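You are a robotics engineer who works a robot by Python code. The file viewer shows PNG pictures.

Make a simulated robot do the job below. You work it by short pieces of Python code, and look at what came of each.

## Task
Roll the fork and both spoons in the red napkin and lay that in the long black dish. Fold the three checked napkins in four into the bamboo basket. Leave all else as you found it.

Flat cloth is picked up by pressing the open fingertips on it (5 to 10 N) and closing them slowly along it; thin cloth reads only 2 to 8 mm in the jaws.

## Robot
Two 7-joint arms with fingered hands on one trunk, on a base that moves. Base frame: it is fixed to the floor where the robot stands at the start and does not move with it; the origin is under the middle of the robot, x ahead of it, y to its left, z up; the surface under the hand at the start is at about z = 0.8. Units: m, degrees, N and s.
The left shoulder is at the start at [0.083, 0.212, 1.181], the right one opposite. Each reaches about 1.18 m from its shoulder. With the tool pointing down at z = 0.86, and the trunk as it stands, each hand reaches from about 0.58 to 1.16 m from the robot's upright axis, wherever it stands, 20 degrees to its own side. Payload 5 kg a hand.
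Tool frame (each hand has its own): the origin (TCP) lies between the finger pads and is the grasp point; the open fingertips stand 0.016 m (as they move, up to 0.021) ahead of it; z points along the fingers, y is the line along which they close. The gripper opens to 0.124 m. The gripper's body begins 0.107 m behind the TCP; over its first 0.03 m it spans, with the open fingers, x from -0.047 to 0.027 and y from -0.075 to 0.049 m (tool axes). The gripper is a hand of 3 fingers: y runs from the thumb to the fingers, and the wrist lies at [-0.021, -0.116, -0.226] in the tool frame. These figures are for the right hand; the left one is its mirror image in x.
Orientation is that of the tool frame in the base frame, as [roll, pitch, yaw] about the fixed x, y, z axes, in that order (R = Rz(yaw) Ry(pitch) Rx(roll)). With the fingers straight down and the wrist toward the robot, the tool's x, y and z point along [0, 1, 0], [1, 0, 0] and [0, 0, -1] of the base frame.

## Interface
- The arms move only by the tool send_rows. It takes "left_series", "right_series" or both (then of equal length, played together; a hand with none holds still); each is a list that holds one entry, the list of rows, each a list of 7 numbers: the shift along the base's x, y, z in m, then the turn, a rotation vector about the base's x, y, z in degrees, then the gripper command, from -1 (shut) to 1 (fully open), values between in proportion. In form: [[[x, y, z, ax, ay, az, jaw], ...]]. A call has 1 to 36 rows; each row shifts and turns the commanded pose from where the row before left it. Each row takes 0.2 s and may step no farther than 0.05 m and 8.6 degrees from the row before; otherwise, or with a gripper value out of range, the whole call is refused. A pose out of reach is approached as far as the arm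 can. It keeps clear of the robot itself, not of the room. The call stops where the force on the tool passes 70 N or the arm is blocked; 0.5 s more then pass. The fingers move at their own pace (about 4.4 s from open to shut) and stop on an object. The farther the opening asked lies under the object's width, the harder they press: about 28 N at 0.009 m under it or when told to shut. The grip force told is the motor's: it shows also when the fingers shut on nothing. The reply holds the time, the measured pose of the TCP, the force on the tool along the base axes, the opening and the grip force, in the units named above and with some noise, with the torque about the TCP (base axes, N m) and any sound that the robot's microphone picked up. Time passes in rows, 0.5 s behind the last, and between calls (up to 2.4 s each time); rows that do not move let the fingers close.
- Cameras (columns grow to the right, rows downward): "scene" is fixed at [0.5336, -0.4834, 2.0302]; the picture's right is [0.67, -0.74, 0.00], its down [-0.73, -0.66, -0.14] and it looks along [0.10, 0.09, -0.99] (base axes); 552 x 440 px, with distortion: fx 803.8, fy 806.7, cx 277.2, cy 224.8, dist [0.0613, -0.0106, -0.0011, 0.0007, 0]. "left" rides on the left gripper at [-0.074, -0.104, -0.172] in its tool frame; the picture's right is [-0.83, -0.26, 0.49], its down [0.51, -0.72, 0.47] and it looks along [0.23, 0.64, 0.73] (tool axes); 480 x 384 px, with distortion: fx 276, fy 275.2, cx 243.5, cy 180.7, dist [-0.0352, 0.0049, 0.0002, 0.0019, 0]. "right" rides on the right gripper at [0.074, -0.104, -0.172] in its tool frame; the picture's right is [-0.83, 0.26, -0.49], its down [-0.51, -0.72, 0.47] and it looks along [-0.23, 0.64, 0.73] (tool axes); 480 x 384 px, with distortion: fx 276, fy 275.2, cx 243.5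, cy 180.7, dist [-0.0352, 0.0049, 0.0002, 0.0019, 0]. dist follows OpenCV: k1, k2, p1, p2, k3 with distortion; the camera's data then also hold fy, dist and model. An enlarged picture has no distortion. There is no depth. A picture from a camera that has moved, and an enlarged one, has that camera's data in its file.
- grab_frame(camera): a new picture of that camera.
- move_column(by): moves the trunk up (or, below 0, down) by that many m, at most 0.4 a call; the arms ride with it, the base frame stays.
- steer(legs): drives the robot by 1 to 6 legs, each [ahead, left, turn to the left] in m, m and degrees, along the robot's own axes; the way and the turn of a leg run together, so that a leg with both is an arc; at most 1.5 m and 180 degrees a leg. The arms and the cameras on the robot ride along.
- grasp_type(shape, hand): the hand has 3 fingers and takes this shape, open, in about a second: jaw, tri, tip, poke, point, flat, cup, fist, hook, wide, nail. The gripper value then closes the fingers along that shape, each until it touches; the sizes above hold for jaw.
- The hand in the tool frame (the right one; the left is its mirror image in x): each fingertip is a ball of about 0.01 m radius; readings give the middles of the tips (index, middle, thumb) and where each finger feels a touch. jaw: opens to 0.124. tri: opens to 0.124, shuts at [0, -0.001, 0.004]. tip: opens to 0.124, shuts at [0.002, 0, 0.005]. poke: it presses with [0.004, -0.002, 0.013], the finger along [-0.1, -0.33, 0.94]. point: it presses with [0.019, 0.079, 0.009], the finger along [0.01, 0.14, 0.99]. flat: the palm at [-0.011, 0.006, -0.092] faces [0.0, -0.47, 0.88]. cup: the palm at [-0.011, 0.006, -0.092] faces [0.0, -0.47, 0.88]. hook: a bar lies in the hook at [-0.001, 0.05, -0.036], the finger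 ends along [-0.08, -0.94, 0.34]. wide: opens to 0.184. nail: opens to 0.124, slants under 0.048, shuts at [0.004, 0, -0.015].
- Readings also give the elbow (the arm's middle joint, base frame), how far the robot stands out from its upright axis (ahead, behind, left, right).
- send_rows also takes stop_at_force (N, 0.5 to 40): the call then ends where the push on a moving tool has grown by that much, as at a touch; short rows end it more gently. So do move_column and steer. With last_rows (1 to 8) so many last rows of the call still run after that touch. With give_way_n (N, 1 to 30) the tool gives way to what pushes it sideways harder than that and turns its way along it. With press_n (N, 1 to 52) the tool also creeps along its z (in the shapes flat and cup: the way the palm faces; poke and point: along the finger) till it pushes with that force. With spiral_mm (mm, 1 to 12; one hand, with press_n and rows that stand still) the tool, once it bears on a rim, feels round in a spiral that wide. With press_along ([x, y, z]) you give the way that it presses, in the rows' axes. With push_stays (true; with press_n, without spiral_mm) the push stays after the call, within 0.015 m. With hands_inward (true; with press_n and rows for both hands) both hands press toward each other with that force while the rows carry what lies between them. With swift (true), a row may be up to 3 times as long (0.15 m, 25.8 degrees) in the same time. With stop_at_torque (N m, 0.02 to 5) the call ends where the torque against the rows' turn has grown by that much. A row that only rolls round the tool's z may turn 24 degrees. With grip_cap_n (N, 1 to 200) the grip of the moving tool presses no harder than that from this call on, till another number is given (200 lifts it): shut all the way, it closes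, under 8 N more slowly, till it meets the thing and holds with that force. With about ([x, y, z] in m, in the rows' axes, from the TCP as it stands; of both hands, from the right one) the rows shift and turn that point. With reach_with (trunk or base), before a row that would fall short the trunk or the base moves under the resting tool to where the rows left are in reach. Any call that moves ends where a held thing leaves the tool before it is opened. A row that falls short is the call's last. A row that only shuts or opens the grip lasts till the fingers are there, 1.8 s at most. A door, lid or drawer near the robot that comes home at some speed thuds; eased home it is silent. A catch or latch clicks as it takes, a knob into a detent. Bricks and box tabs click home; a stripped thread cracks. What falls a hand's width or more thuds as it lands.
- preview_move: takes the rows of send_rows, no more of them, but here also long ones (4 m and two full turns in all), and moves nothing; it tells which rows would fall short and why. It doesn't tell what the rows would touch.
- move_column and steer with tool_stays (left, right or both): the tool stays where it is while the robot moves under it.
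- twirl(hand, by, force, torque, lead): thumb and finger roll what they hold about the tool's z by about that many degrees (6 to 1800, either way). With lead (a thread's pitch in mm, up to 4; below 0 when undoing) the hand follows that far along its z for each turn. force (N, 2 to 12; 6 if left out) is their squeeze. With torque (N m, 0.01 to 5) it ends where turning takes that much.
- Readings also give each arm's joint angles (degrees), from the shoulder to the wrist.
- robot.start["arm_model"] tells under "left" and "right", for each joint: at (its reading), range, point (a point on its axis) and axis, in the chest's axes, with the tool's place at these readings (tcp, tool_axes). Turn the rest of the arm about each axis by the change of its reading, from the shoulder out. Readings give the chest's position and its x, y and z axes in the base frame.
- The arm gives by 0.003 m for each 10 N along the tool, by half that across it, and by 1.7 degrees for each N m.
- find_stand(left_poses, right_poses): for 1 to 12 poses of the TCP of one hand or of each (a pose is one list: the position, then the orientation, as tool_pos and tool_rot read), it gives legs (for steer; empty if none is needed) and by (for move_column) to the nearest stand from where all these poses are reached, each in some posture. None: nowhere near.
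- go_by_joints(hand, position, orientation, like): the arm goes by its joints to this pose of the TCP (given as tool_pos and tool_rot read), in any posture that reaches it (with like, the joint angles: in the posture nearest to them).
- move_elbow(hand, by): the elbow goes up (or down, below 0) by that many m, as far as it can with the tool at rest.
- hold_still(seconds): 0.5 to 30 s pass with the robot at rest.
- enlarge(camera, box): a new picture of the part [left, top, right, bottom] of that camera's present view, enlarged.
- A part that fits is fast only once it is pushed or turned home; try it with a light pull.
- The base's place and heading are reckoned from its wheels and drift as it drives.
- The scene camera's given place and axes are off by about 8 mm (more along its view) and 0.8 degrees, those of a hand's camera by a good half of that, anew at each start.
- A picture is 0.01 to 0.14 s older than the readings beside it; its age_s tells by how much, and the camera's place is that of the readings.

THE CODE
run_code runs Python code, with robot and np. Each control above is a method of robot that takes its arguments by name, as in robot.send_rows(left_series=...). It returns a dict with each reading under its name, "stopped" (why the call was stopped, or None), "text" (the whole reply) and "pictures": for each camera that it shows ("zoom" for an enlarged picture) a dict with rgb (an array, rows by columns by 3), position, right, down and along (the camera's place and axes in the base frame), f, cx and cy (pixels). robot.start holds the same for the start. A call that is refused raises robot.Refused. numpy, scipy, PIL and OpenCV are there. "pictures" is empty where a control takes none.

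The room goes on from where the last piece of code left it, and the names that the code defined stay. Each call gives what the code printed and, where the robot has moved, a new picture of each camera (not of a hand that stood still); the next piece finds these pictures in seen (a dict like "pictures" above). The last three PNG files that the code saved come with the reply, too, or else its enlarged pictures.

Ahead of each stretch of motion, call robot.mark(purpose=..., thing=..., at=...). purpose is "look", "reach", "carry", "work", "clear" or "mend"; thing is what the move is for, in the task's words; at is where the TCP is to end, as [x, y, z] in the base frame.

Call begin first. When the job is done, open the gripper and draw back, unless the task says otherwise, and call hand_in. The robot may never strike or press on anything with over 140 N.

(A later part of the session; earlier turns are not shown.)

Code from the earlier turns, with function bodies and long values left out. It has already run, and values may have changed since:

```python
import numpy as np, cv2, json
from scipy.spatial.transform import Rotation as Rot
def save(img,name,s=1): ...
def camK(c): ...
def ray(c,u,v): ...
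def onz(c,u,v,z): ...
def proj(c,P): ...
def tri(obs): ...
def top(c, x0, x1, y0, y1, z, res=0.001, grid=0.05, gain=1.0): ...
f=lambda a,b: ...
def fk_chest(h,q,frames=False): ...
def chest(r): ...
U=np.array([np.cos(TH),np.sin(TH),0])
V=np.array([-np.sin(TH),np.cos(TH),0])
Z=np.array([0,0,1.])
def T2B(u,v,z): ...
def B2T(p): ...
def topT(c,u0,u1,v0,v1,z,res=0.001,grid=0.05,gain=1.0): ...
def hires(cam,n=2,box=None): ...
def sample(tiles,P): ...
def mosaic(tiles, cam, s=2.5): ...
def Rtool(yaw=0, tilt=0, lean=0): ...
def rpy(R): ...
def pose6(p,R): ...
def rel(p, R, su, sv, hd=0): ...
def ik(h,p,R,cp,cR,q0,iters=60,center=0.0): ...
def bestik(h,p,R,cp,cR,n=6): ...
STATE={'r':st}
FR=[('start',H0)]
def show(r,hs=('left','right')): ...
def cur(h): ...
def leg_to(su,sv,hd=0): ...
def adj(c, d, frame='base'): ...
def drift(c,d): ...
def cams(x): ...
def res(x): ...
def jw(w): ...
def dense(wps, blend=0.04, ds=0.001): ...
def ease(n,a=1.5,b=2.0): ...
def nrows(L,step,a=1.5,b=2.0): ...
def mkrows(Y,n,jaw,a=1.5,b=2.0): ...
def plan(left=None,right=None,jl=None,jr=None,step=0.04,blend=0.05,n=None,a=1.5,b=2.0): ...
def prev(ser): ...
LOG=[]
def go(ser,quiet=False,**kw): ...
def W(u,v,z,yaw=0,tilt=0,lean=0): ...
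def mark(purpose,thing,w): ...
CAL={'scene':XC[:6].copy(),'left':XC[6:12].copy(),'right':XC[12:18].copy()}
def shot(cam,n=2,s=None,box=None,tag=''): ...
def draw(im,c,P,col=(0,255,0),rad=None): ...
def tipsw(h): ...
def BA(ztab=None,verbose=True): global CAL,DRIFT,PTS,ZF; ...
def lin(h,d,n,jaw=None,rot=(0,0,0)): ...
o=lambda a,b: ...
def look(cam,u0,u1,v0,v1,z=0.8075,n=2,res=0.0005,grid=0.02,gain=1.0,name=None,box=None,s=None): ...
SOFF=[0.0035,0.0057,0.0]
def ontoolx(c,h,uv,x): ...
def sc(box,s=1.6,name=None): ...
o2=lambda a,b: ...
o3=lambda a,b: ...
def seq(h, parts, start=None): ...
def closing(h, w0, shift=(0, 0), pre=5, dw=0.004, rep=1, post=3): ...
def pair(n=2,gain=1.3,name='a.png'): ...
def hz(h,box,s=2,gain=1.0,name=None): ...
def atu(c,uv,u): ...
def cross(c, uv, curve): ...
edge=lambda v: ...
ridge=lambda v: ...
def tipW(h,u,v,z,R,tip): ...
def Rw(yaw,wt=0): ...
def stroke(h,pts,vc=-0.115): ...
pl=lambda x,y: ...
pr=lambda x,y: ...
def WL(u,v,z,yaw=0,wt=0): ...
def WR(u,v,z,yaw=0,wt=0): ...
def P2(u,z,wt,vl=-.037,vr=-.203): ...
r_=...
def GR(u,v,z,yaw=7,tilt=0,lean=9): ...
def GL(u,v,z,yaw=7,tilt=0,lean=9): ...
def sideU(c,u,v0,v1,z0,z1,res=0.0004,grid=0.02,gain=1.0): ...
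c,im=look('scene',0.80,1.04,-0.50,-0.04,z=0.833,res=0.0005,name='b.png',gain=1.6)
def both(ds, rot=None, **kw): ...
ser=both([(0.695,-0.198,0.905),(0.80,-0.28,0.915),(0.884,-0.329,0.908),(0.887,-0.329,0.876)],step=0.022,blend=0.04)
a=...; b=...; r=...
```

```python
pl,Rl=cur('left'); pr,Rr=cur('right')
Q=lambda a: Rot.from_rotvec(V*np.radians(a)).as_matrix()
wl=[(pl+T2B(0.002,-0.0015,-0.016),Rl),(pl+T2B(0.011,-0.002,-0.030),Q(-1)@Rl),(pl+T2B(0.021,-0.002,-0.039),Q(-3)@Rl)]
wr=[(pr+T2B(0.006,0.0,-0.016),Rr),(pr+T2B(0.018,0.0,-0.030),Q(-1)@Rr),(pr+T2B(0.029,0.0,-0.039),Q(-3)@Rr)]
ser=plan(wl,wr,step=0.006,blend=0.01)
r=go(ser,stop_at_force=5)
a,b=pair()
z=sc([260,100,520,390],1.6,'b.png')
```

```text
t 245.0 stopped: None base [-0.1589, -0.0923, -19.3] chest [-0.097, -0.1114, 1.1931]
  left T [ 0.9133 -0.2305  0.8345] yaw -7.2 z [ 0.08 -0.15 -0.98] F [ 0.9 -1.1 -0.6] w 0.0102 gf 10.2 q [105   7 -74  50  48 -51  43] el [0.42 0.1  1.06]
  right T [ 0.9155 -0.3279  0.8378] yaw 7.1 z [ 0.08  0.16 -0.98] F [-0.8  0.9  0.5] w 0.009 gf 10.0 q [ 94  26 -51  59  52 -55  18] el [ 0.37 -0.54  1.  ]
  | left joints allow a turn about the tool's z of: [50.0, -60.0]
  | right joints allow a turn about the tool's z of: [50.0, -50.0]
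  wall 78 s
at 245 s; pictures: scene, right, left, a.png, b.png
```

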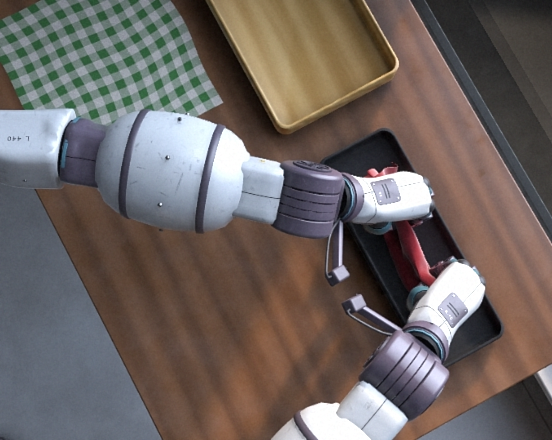

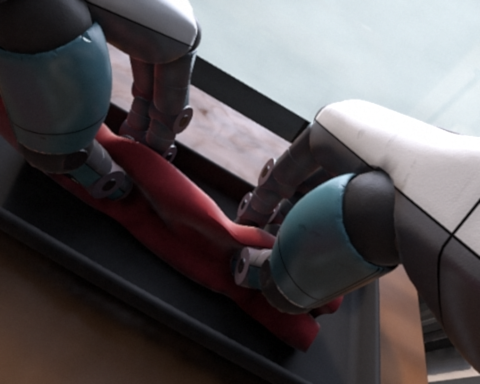

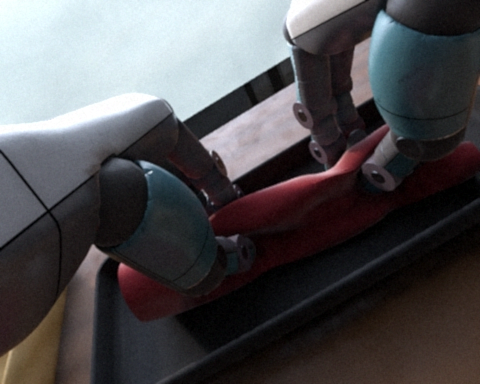

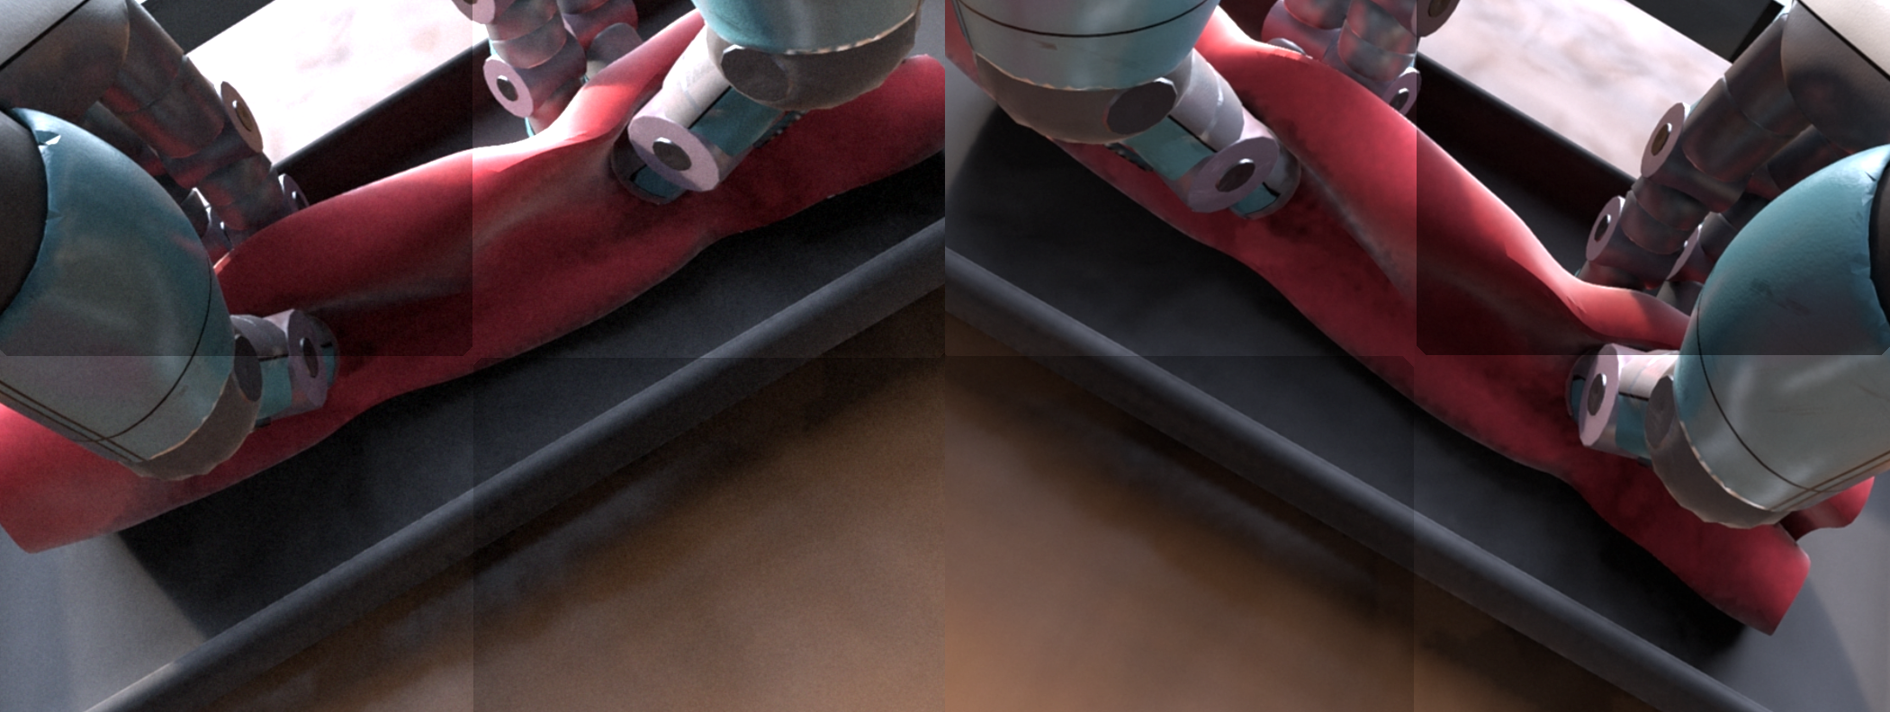

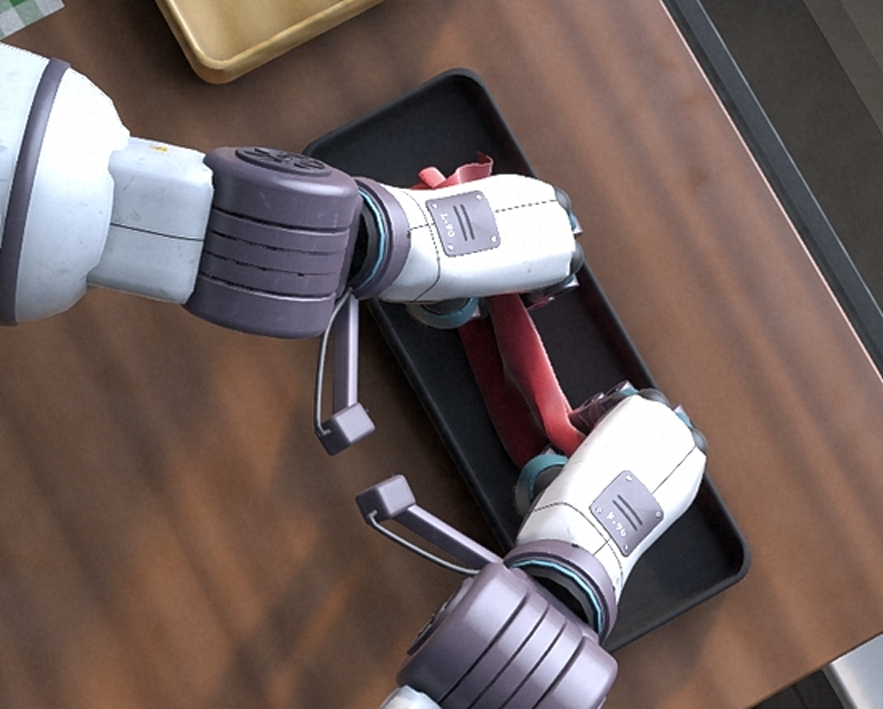

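```python
ser={}
for h,dz in (('left',-0.004),('right',-0.002)):
    ser[h+'_series']=[lin(h,(0.003,0,dz),2)+lin(h,(0.001,0,0.001),3,jw(0.024))+lin(h,(0.003,0,0.004),3,jw(0.038))]
r=go(ser,stop_at_force=5)
mark('clear','red napkin with the fork and spoons',GR(0.93,-0.33,0.90))
ser={h+'_series':[lin(h,(0.008,0,0.018),3,jw(0.042))+lin(h,(0.006,sg*0.004,0.04),3,jw(0.05))] for h,sg in (('left',1),('right',-1))}
r=go(ser)
a,b=pair()
z=sc([260,100,520,390],1.6,'b.png')
```

```text
t 247.8 stopped: None base [-0.1589, -0.0923, -19.3] chest [-0.0971, -0.1116, 1.1929]
  left T [ 0.9195 -0.231   0.8348] yaw -7.2 z [ 0.08 -0.15 -0.98] F [-0.   0.1  0. ] w 0.0374 gf 0.1 q [105   6 -73  47  48 -50  41] el [0.43 0.09 1.06]
  right T [ 0.9216 -0.3287  0.8401] yaw 7.0 z [ 0.08  0.16 -0.98] F [ 0.3 -0.1 -0.2] w 0.0352 gf 0.0 q [ 95  26 -52  57  53 -54  18] el [ 0.37 -0.53  1.01]
  | left joints allow a turn about the tool's z of: [40.0, -50.0]
  | right joints allow a turn about the tool's z of: [60.0, -50.0]
  wall 29 s
t 249.6 stopped: None base [-0.1589, -0.0923, -19.3] chest [-0.0972, -0.1116, 1.1927]
  left T [ 0.9337 -0.2273  0.8924] yaw -7.2 z [ 0.08 -0.15 -0.98] F [ 0.1  0.  -0.2] w 0.0496 gf 0.2 q [109   5 -73  45  52 -52  38] el [0.43 0.08 1.09]
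  right T [ 0.9359 -0.3325  0.8976] yaw 7.0 z [ 0.08  0.16 -0.98] F [ 0.3 -0.1 -0.2] w 0.0464 gf 0.1 q [100  25 -51  55  54 -58  16] el [ 0.39 -0.53  1.04]
  | left joints allow a turn about the tool's z of: [40.0, -50.0]
  | right joints allow a turn about the tool's z of: [70.0, -40.0]
  wall 14 s
at 250 s; pictures: scene, right, left, a.png, b.png
```

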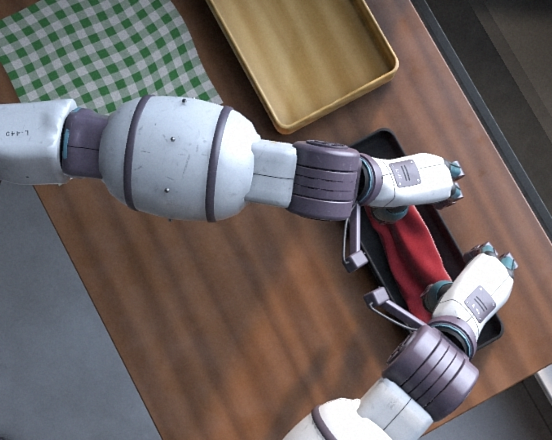

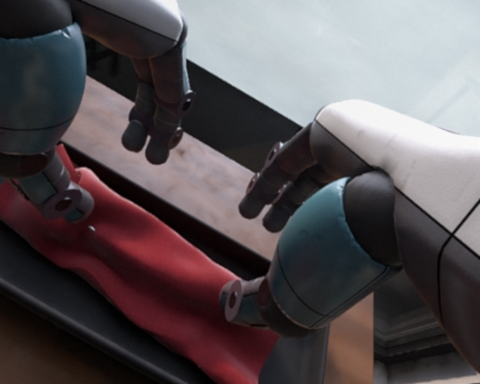

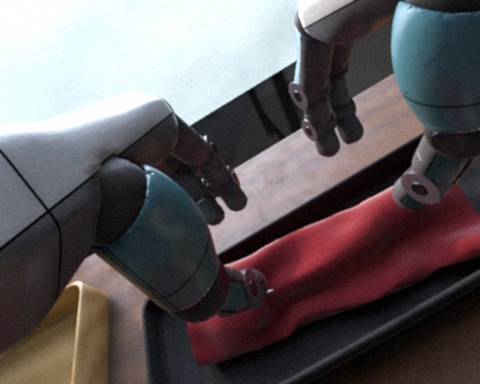

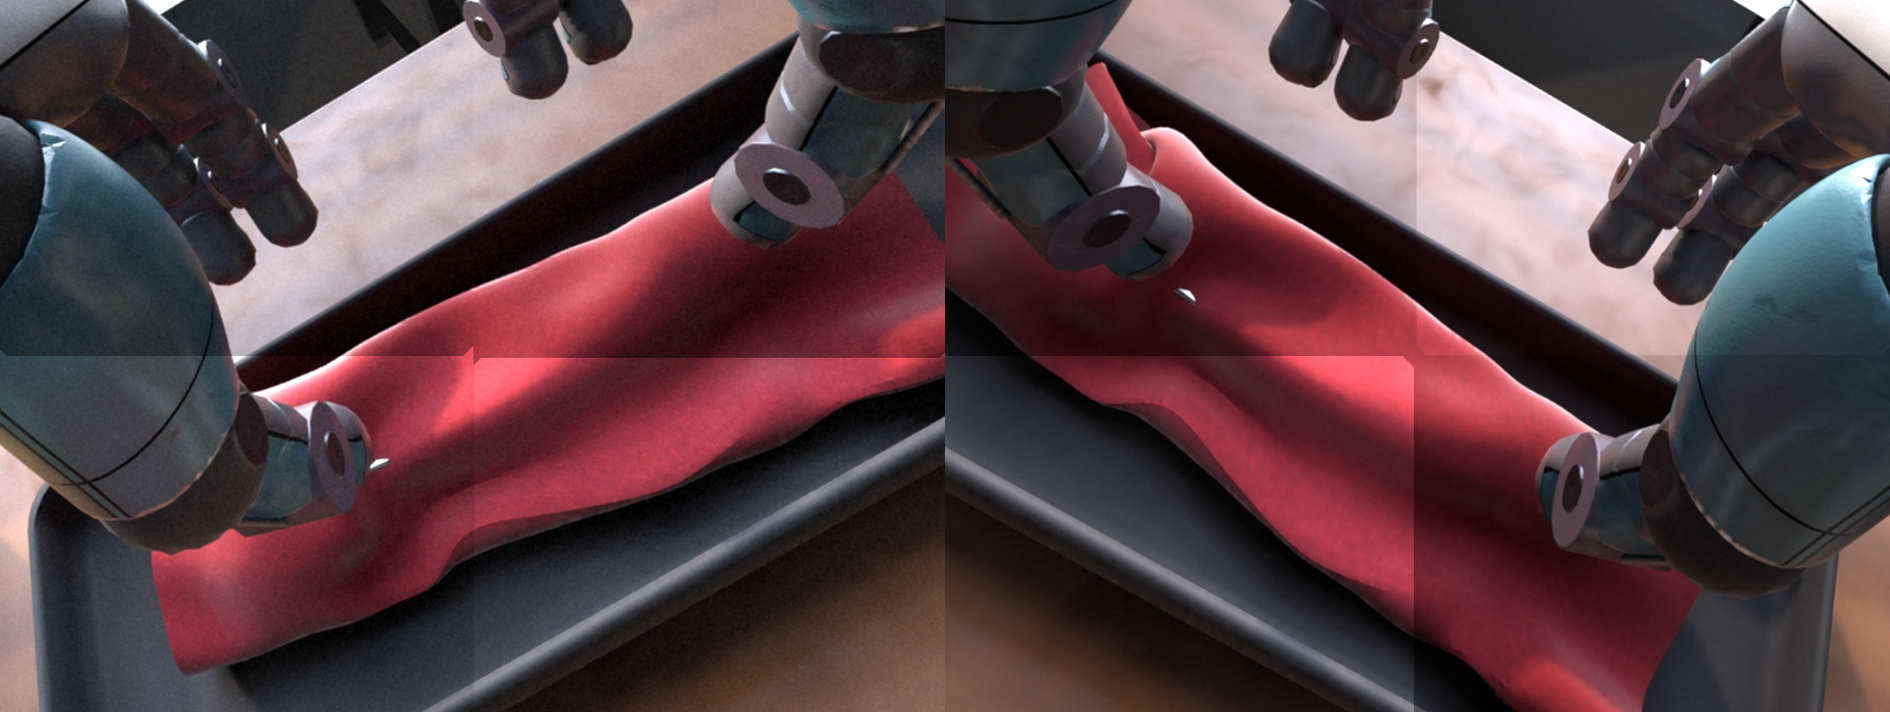

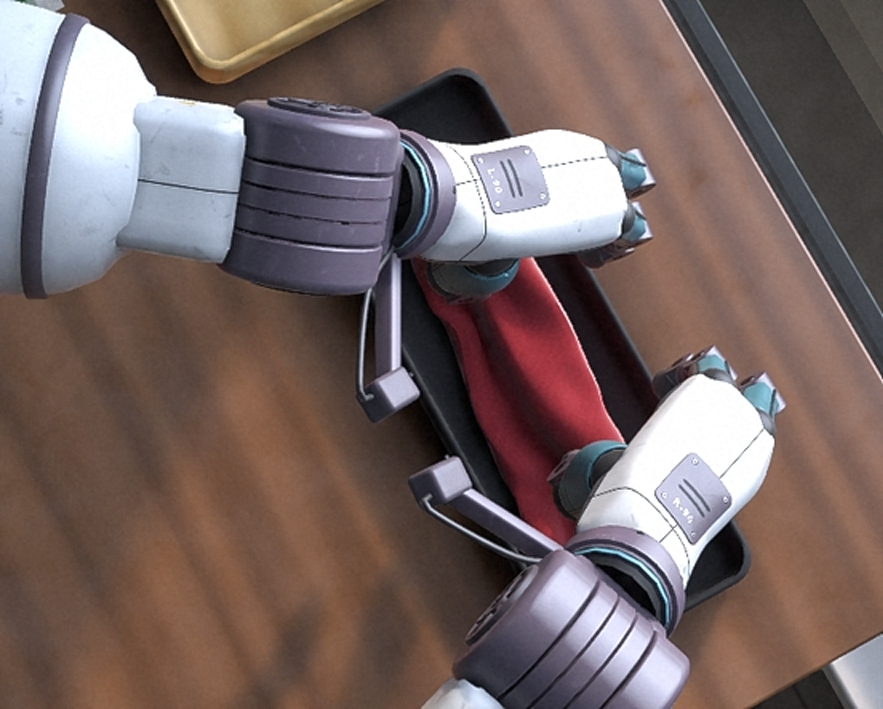

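```python
cp0,cR0=chest(STATE['r']); S0=np.array([-0.12,-0.14,0])
def chk(h,w,su,sv,q0):
    cp=cp0+T2B(su-S0[0],sv-S0[1],0)
    q,e,mg,el=ik(h,w[0],w[1],cp,cR0,q0,center=0.3)
    return q,e,mg.min()
for su in (-0.06,-0.02,0.02,0.05):
    print('su',su)
    sv=0.19
    for h,v1,yw,uo in (('left',0.31,-90,0.042),('right',0.102,90,-0.042)):
        q=np.array([97,41,-73,107,44,-67,62.]) if h=='left' else np.array([84,35,-56,108,37,-76,54.])
        out=[]
        for nm,w in (('pin1',W(0.63,v1,0.82)),('lift',W(0.63,v1,0.97)),('lay',W(0.66,v1,0.825,0,-20)),('mid',W(0.72+uo,0.206,0.9,yw/2)),('pin2',W(0.72+uo,0.206,0.82,yw)),('lift2',W(0.72+uo,0.206,1.0,yw)),('b0',W(0.93+uo,0.0,0.98,yw)),('b1',W(0.93+uo,0.14,0.83,yw)),('b2',W(0.93+uo,0.28,0.98,yw))):
            q,e,m=chk(h,w,su,sv,q); out.append('%s e%.0f m%.0f'%(nm,e*1000,m))
        print('  ',h,' | '.join(out))
```

```text
su -0.06
   left pin1 e0 m23 | lift e0 m20 | lay e0 m20 | mid e0 m51 | pin2 e0 m44 | lift2 e0 m35 | b0 e92 m13 | b1 e69 m15 | b2 e47 m15
   right pin1 e0 m23 | lift e0 m21 | lay e0 m20 | mid e0 m37 | pin2 e0 m49 | lift2 e0 m39 | b0 e0 m24 | b1 e0 m35 | b2 e0 m24
su -0.02
   left pin1 e0 m17 | lift e0 m14 | lay e0 m14 | mid e0 m44 | pin2 e0 m46 | lift2 e0 m37 | b0 e54 m0 | b1 e31 m0 | b2 e10 m15
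   right pin1 e0 m18 | lift e0 m15 | lay e0 m15 | mid e0 m31 | pin2 e0 m46 | lift2 e0 m41 | b0 e0 m27 | b1 e0 m38 | b2 e0 m32
su 0.02
   left pin1 e0 m12 | lift e0 m9 | lay e0 m9 | mid e0 m37 | pin2 e0 m48 | lift2 e0 m38 | b0 e17 m1 | b1 e6 m0 | b2 e22 m0
   right pin1 e0 m12 | lift e0 m9 | lay e0 m10 | mid e0 m25 | pin2 e0 m40 | lift2 e0 m37 | b0 e0 m29 | b1 e0 m40 | b2 e0 m36
su 0.05
   left pin1 e0 m8 | lift e0 m5 | lay e0 m6 | mid e0 m32 | pin2 e0 m48 | lift2 e0 m39 | b0 e0 m17 | b1 e0 m31 | b2 e0 m29
   right pin1 e0 m9 | lift e0 m5 | lay e0 m6 | mid e0 m20 | pin2 e0 m35 | lift2 e0 m33 | b0 e0 m31 | b1 e0 m41 | b2 e0 m38
at 250 s; pictures: none, as the robot has not moved
```

```python
print(len(FR),[(i,f[0],list(f[1].keys()),f[2]['time_s']) for i,f in enumerate(FR)][:40])
r_=[r for r in LOG if abs(r['time_s']-217.8)<0.05][0]
c=adj(r_['pictures']['scene'],CAL['scene'],'cam'); c=dict(c); c['position']=c['position']+T2B(*SOFF)
save(topT(c,0.44,1.08,-0.06,0.42,0.8075,res=0.0006,grid=0.02,gain=1.3),'a.png')
```

```text
Traceback (most recent call last):
  File "code98", line 1, in <module>
    print(len(FR),[(i,f[0],list(f[1].keys()),f[2]['time_s']) for i,f in enumerate(FR)][:40])
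                                             ~^^^
IndexError: tuple index out of range
at 250 s; pictures: none, as the robot has not moved
```

```python
print([(i,f[0],list(f[1].keys())) for i,f in enumerate(FR)][:24])
r_=[r for r in LOG if abs(r['time_s']-217.8)<0.05][0]
print(r_['pictures'].keys())
print([ (r['time_s']) for r in LOG if r['pictures']])
```

```text
[(0, 'start', ['scene', 'left', 'right']), (1, 's1', ['scene', 'left', 'right']), (2, 'overfork', ['right']), (3, 'fork2', ['right']), (4, 'fork3', ['right']), (5, 'fork4', ['right']), (6, '', ['scene']), (7, '', ['right']), (8, 'fork5', ['right']), (9, 'fork6', ['right']), (10, 'fork7', ['right']), (11, '', ['scene']), (12, '', ['right']), (13, '', ['scene']), (14, 'sp1', ['right']), (15, 'sp1b', ['right']), (16, 'sp1c', ['right']), (17, 'sp1d', ['right']), (18, 'sp1e', ['right']), (19, 'sp1f', ['right']), (20, 'sp1g', ['right']), (21, 'sp2a', ['right']), (22, 'sp2b', ['right']), (23, 'sp2c', ['right'])]
dict_keys([])
[]
at 250 s; pictures: none, as the robot has not moved
```

```python
ims=[]
for i in (0,1):
    c=adj(FR[i][1]['scene'],CAL['scene'],'cam'); c=dict(c); c['position']=c['position']+T2B(*SOFF)
    ims.append(topT(c,0.44,1.08,-0.06,0.42,0.8075,res=0.0006,grid=0.02,gain=1.3))
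save(np.concatenate(ims,1),'a.png')
```

```text
at 250 s; pictures: a.png
```

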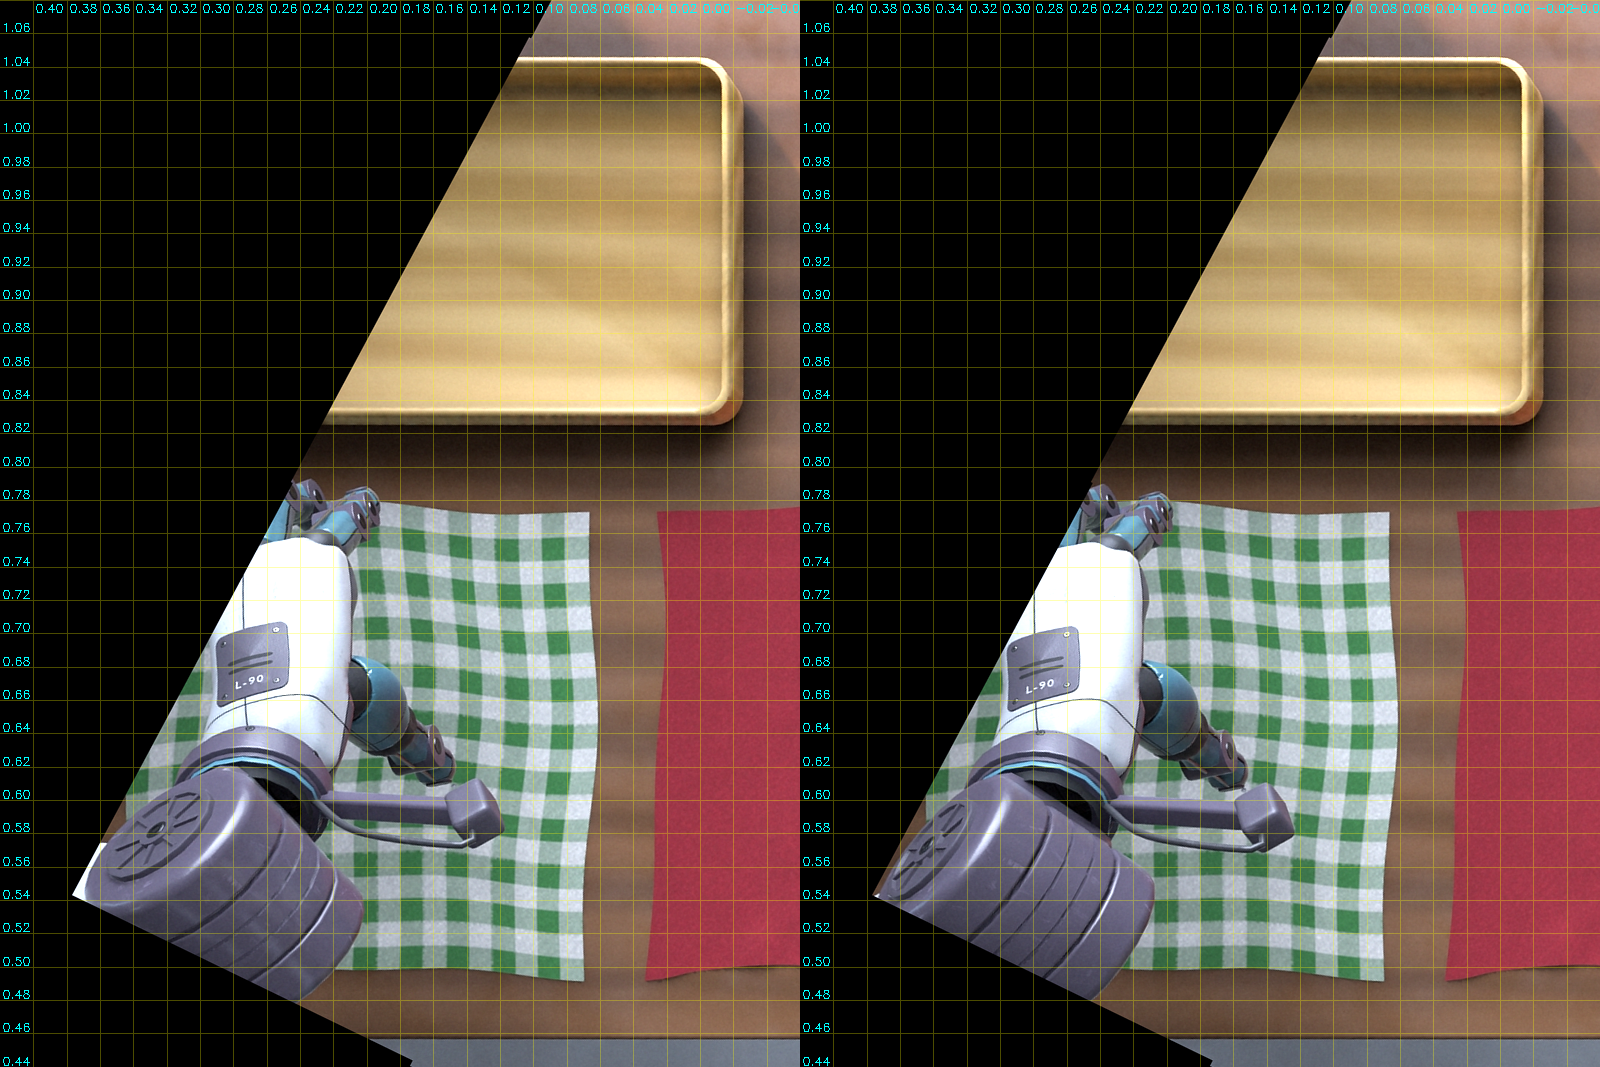

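```python
for su,sv in ((-0.12,-0.14),):
    for h,v1 in (('left',0.31),('right',0.10)):
        q=np.array([97,41,-73,107,44,-67,62.]) if h=='left' else np.array([84,35,-56,108,37,-76,54.])
        for nm,w in (('pin1',W(0.635,v1,0.82)),('lift',W(0.635,v1,0.97)),('far',W(0.78,v1,0.96)),('lay',W(0.66,v1,0.825,0,-20))):
            q,e,m=chk(h,w,su,sv,q); print(h,nm,q.round(),round(e*1000),round(m))
ser=plan([WL(0.82,-0.03,0.96),WL(0.635,0.31,0.92),WL(0.635,0.31,0.82)],[WR(0.82,-0.22,0.96),WR(0.635,0.10,0.92),WR(0.635,0.10,0.82)],step=0.048); prev(ser)
```

```text
left pin1 [ 89.  72. -67. 103.  57. -53.  38.] 0 41
left lift [ 98.  73. -61. 106.  66. -67.  33.] 0 38
left far [103.  56. -61.  81.  64. -67.  22.] 0 48
left lay [ 74.  74. -58. 108.  29. -37.  58.] 0 36
right pin1 [100.   5. -82.  88.  33. -89.  79.] 0 26
right lift [121.   6. -89.  90.  53. -88.  85.] 0 27
right far [118.  -1. -84.  63.  51. -78.  67.] 0 22
right lay [ 99.   6. -87.  92.  11. -87.  86.] 0 28
preview [17, 17] every row is in reach
left fingertips at the last pose, as now bent (base frame): [[0.725, 0.057, 0.812], [0.732, 0.08, 0.812], [0.661, 0.088, 0.814]]
right fingertips at the last pose, as now bent (base frame): [[0.667, -0.12, 0.815], [0.66, -0.143, 0.815], [0.598, -0.106, 0.816]]
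at 250 s; pictures: scene
```

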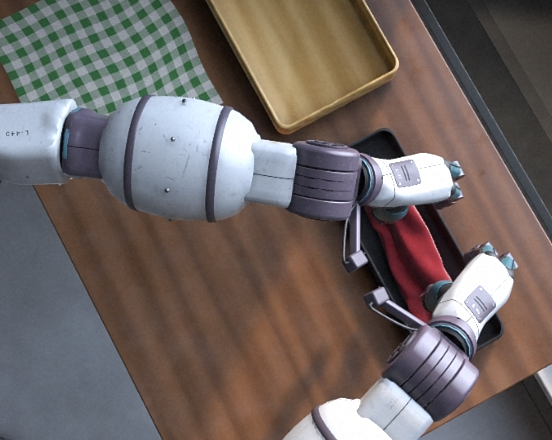

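```python
mark('reach','green checked napkin',WR(0.635,0.10,0.82))
ser=plan([WL(0.84,-0.06,0.95),WL(0.66,0.26,0.94),WL(0.635,0.31,0.895)],[WR(0.84,-0.24,0.95),WR(0.66,0.05,0.94),WR(0.635,0.10,0.895)],jl=jw(0.05),jr=jw(0.05),step=0.046,blend=0.08)
r=go(ser)
c,im=look('scene',0.82,1.00,-0.46,-0.07,z=0.825,res=0.0003,name='a.png',gain=1.4,n=3,box=[300,110,520,385],s=5)
a=shot('left',2); b=shot('right',2)
save(np.concatenate([topT(a,0.46,0.86,0.0,0.5,0.8045,res=0.0006,grid=0.02,gain=1.2),topT(b,0.46,0.86,0.0,0.5,0.8075,res=0.0006,grid=0.02,gain=1.2)],1),'b.png')
```

```text
t 253.4 stopped: None base [-0.1589, -0.0923, -19.3] chest [-0.0968, -0.1115, 1.1925]
  left T [0.63   0.3028 0.8923] yaw 0.2 z [ 0.   -0.01 -1.  ] F [0.1 0.  0. ] w 0.0496 gf 0.0 q [ 98  74 -70 106  61 -58  38] el [0.12 0.52 1.13]
  right T [0.6349 0.0995 0.8957] yaw -0.1 z [ 0. -0. -1.] F [-0.3 -0.   0.1] w 0.0467 gf 0.1 q [ 97   2 -69  90  28 -98  71] el [ 0.41 -0.33  1.  ]
  | left joints allow a turn about the tool's z of: [190.0, -140.0]
  | right joints allow a turn about the tool's z of: [110.0, -180.0]
  wall 3 s
at 253 s; pictures: scene, right, left, a.png, b.png
```

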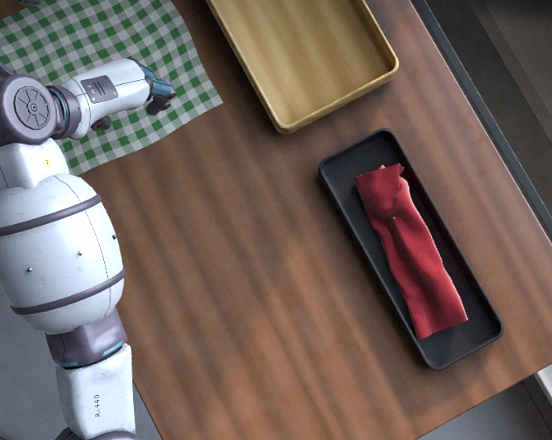

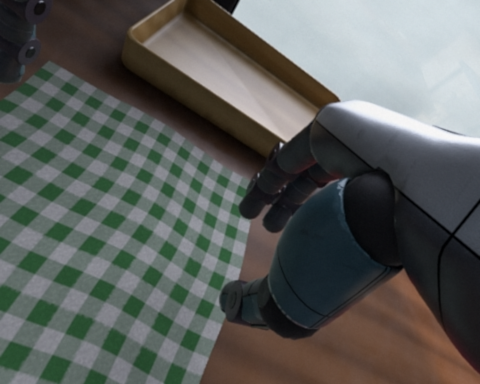

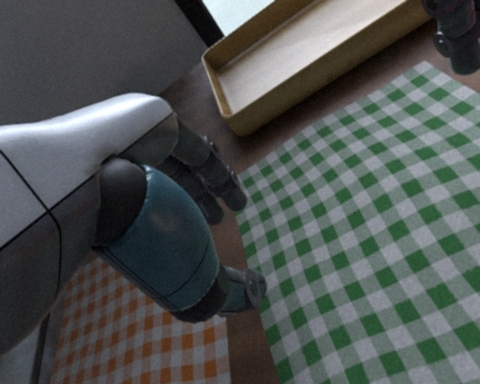

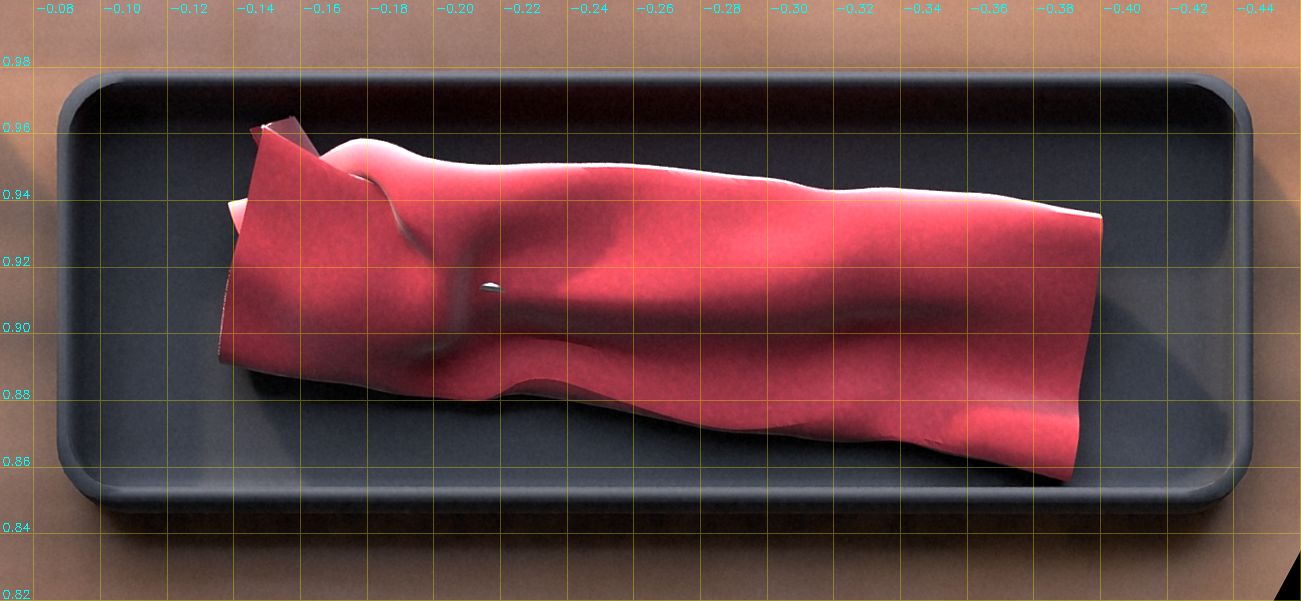

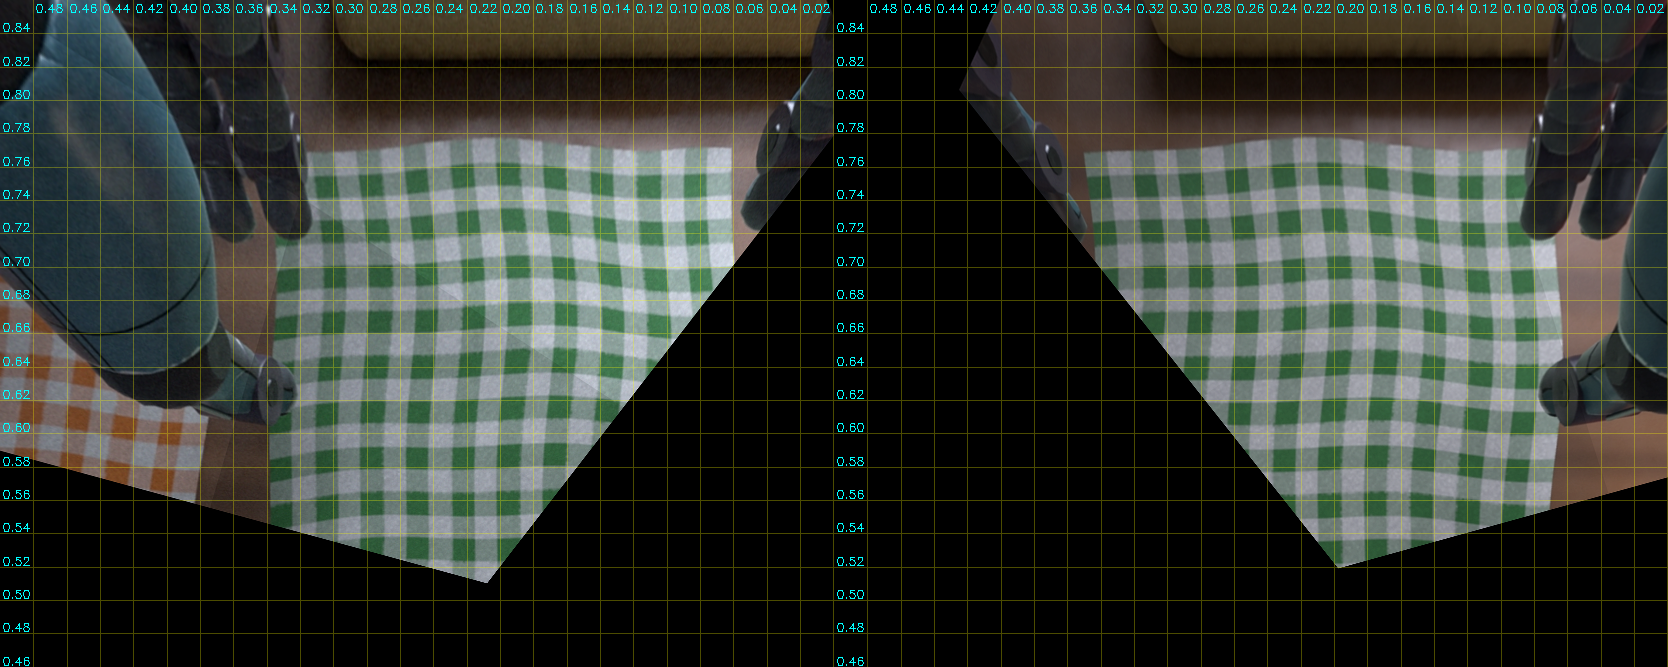

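```python
ser=plan([W(0.6295,0.307,0.8205)],[W(0.631,0.096,0.8245)],step=0.022)
r=go(ser)
ser={h+'_series':[closing(h,0.05,pre=6,dw=0.0038,rep=2,post=4)] for h in ('left','right')}
print(len(ser['left_series'][0]))
r=go(ser,press_n=6,grip_cap_n=10)
a,b=pair()
```

```text
t 255.0 stopped: None base [-0.1589, -0.0923, -19.3] chest [-0.0966, -0.1116, 1.1923]
  left T [0.6297 0.3066 0.8206] yaw -0.3 z [-0.    0.01 -1.  ] F [0.2 0.1 0.2] w 0.0496 gf 0.0 q [ 94  73 -74 104  57 -52  40] el [0.12 0.52 1.11]
  right T [0.631  0.0956 0.824 ] yaw -0.1 z [ 0. -0. -1.] F [-0.   0.1  0.2] w 0.0467 gf 0.0 q [ 93   3 -72  89  24 -94  72] el [ 0.39 -0.34  0.96]
  | left joints allow a turn about the tool's z of: [190.0, -140.0]
  | right joints allow a turn about the tool's z of: [110.0, -180.0]
  wall 2 s
36
t 257.9 stopped: stopped in row 10 (right hand): the held thing left the tool; the commanded pose is now the measured one base [-0.1589, -0.0923, -19.3] chest [-0.097, -0.1116, 1.1922]
  left T [0.6307 0.3066 0.8158] yaw -0.3 z [ 0.01  0.   -1.  ] F [-0.2 -0.6  3.2] w 0.0358 gf 2.3 q [ 93  72 -74 104  56 -51  40] el [0.12 0.52 1.11]
  right T [0.6321 0.0965 0.8201] yaw -0.1 z [ 0.01  0.01 -1.  ] F [-0.3 -0.   2.1] w 0.0442 gf 0.1 q [ 92   4 -72  89  24 -93  72] el [ 0.39 -0.34  0.96]
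  | left_touch: [-, -, [-0.0054, -0.0312, 0.0162]]
  | left joints allow a turn about the tool's z of: [190.0, -140.0]
  | right joints allow a turn about the tool's z of: [40.0, -180.0]
  | stopped in row 10 (right hand): the held thing left the tool; the commanded pose is now the measured one
  wall 7 s
at 258 s; pictures: scene, right, left, a.png
```

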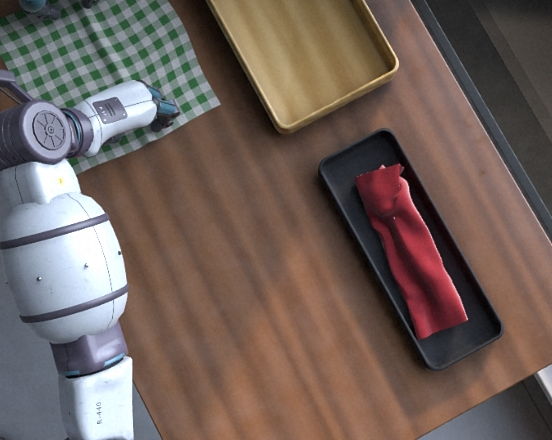

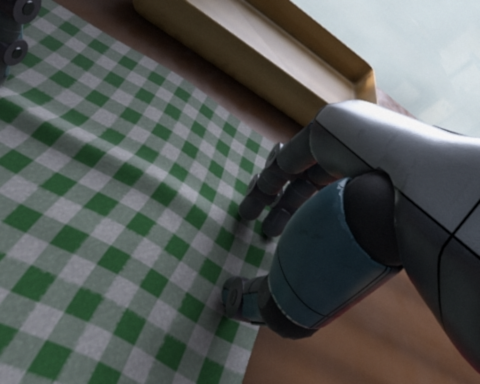

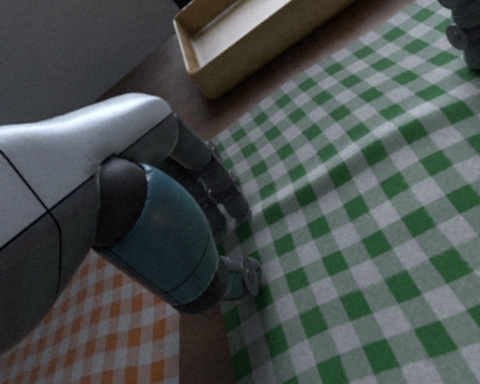

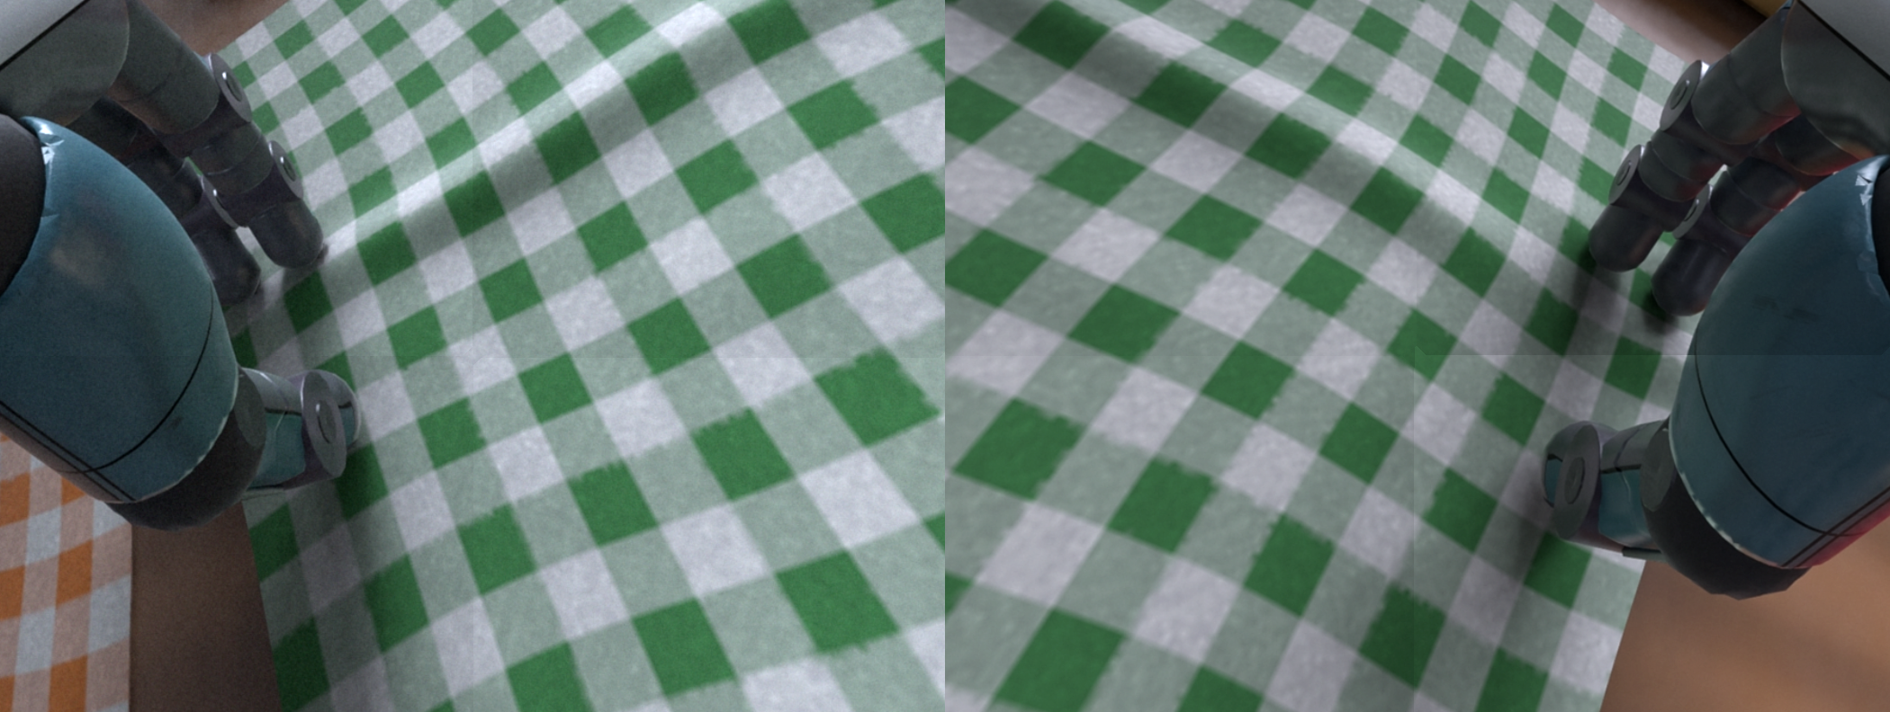

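```python
def pinch(hs=('left','right'),press=6,cap=10,dw=0.0038,pre=2,tries=3,post=4):
    for k in range(tries):
        r=STATE['r']; ser={}
        for h in hs:
            w=r[h+'_grip_width']
            ser[h+'_series']=[closing(h,max(w,0.004),pre=pre,dw=dw,rep=2,post=post) if w>0.013 else lin(h,(0,0,0),post,-1.0)]
        n=max(len(v[0]) for v in ser.values())
        for h in hs:
            rows=ser[h+'_series'][0]; rows+=lin(h,(0,0,0),n-len(rows),-1.0); ser[h+'_series']=[rows[:36]]
        r=go(ser,press_n=press,grip_cap_n=cap)
        if not r['stopped']: break
        pre=1
    return r
r=pinch()
a,b=pair()
```

```text
code20:3: RuntimeWarning: invalid value encountered in divide
  d=T2B(*d)/n; w=T2B(*rot)/n; j=JAW[h] if jaw is None else jaw
t 264.7 stopped: None base [-0.1589, -0.0923, -19.3] chest [-0.0978, -0.112, 1.1922]
  left T [0.6312 0.3065 0.8148] yaw -0.2 z [ 0.01  0.   -1.  ] F [1.  0.1 7. ] w 0.0045 gf 9.8 q [ 93  72 -73 104  56 -51  40] el [0.12 0.52 1.11]
  right T [0.6318 0.0962 0.8192] yaw -0.1 z [ 0.01  0.01 -1.  ] F [0.2 0.3 6.6] w 0.0074 gf 9.9 q [ 92   4 -72  89  23 -93  72] el [ 0.39 -0.34  0.96]
  | left_touch: [[-0.0132, 0.0091, 0.0134], -, -]
  | left joints allow a turn about the tool's z of: [190.0, -140.0]
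  | right joints allow a turn about the tool's z of: [40.0, -180.0]
  wall 27 s
at 265 s; pictures: scene, right, left, a.png
```

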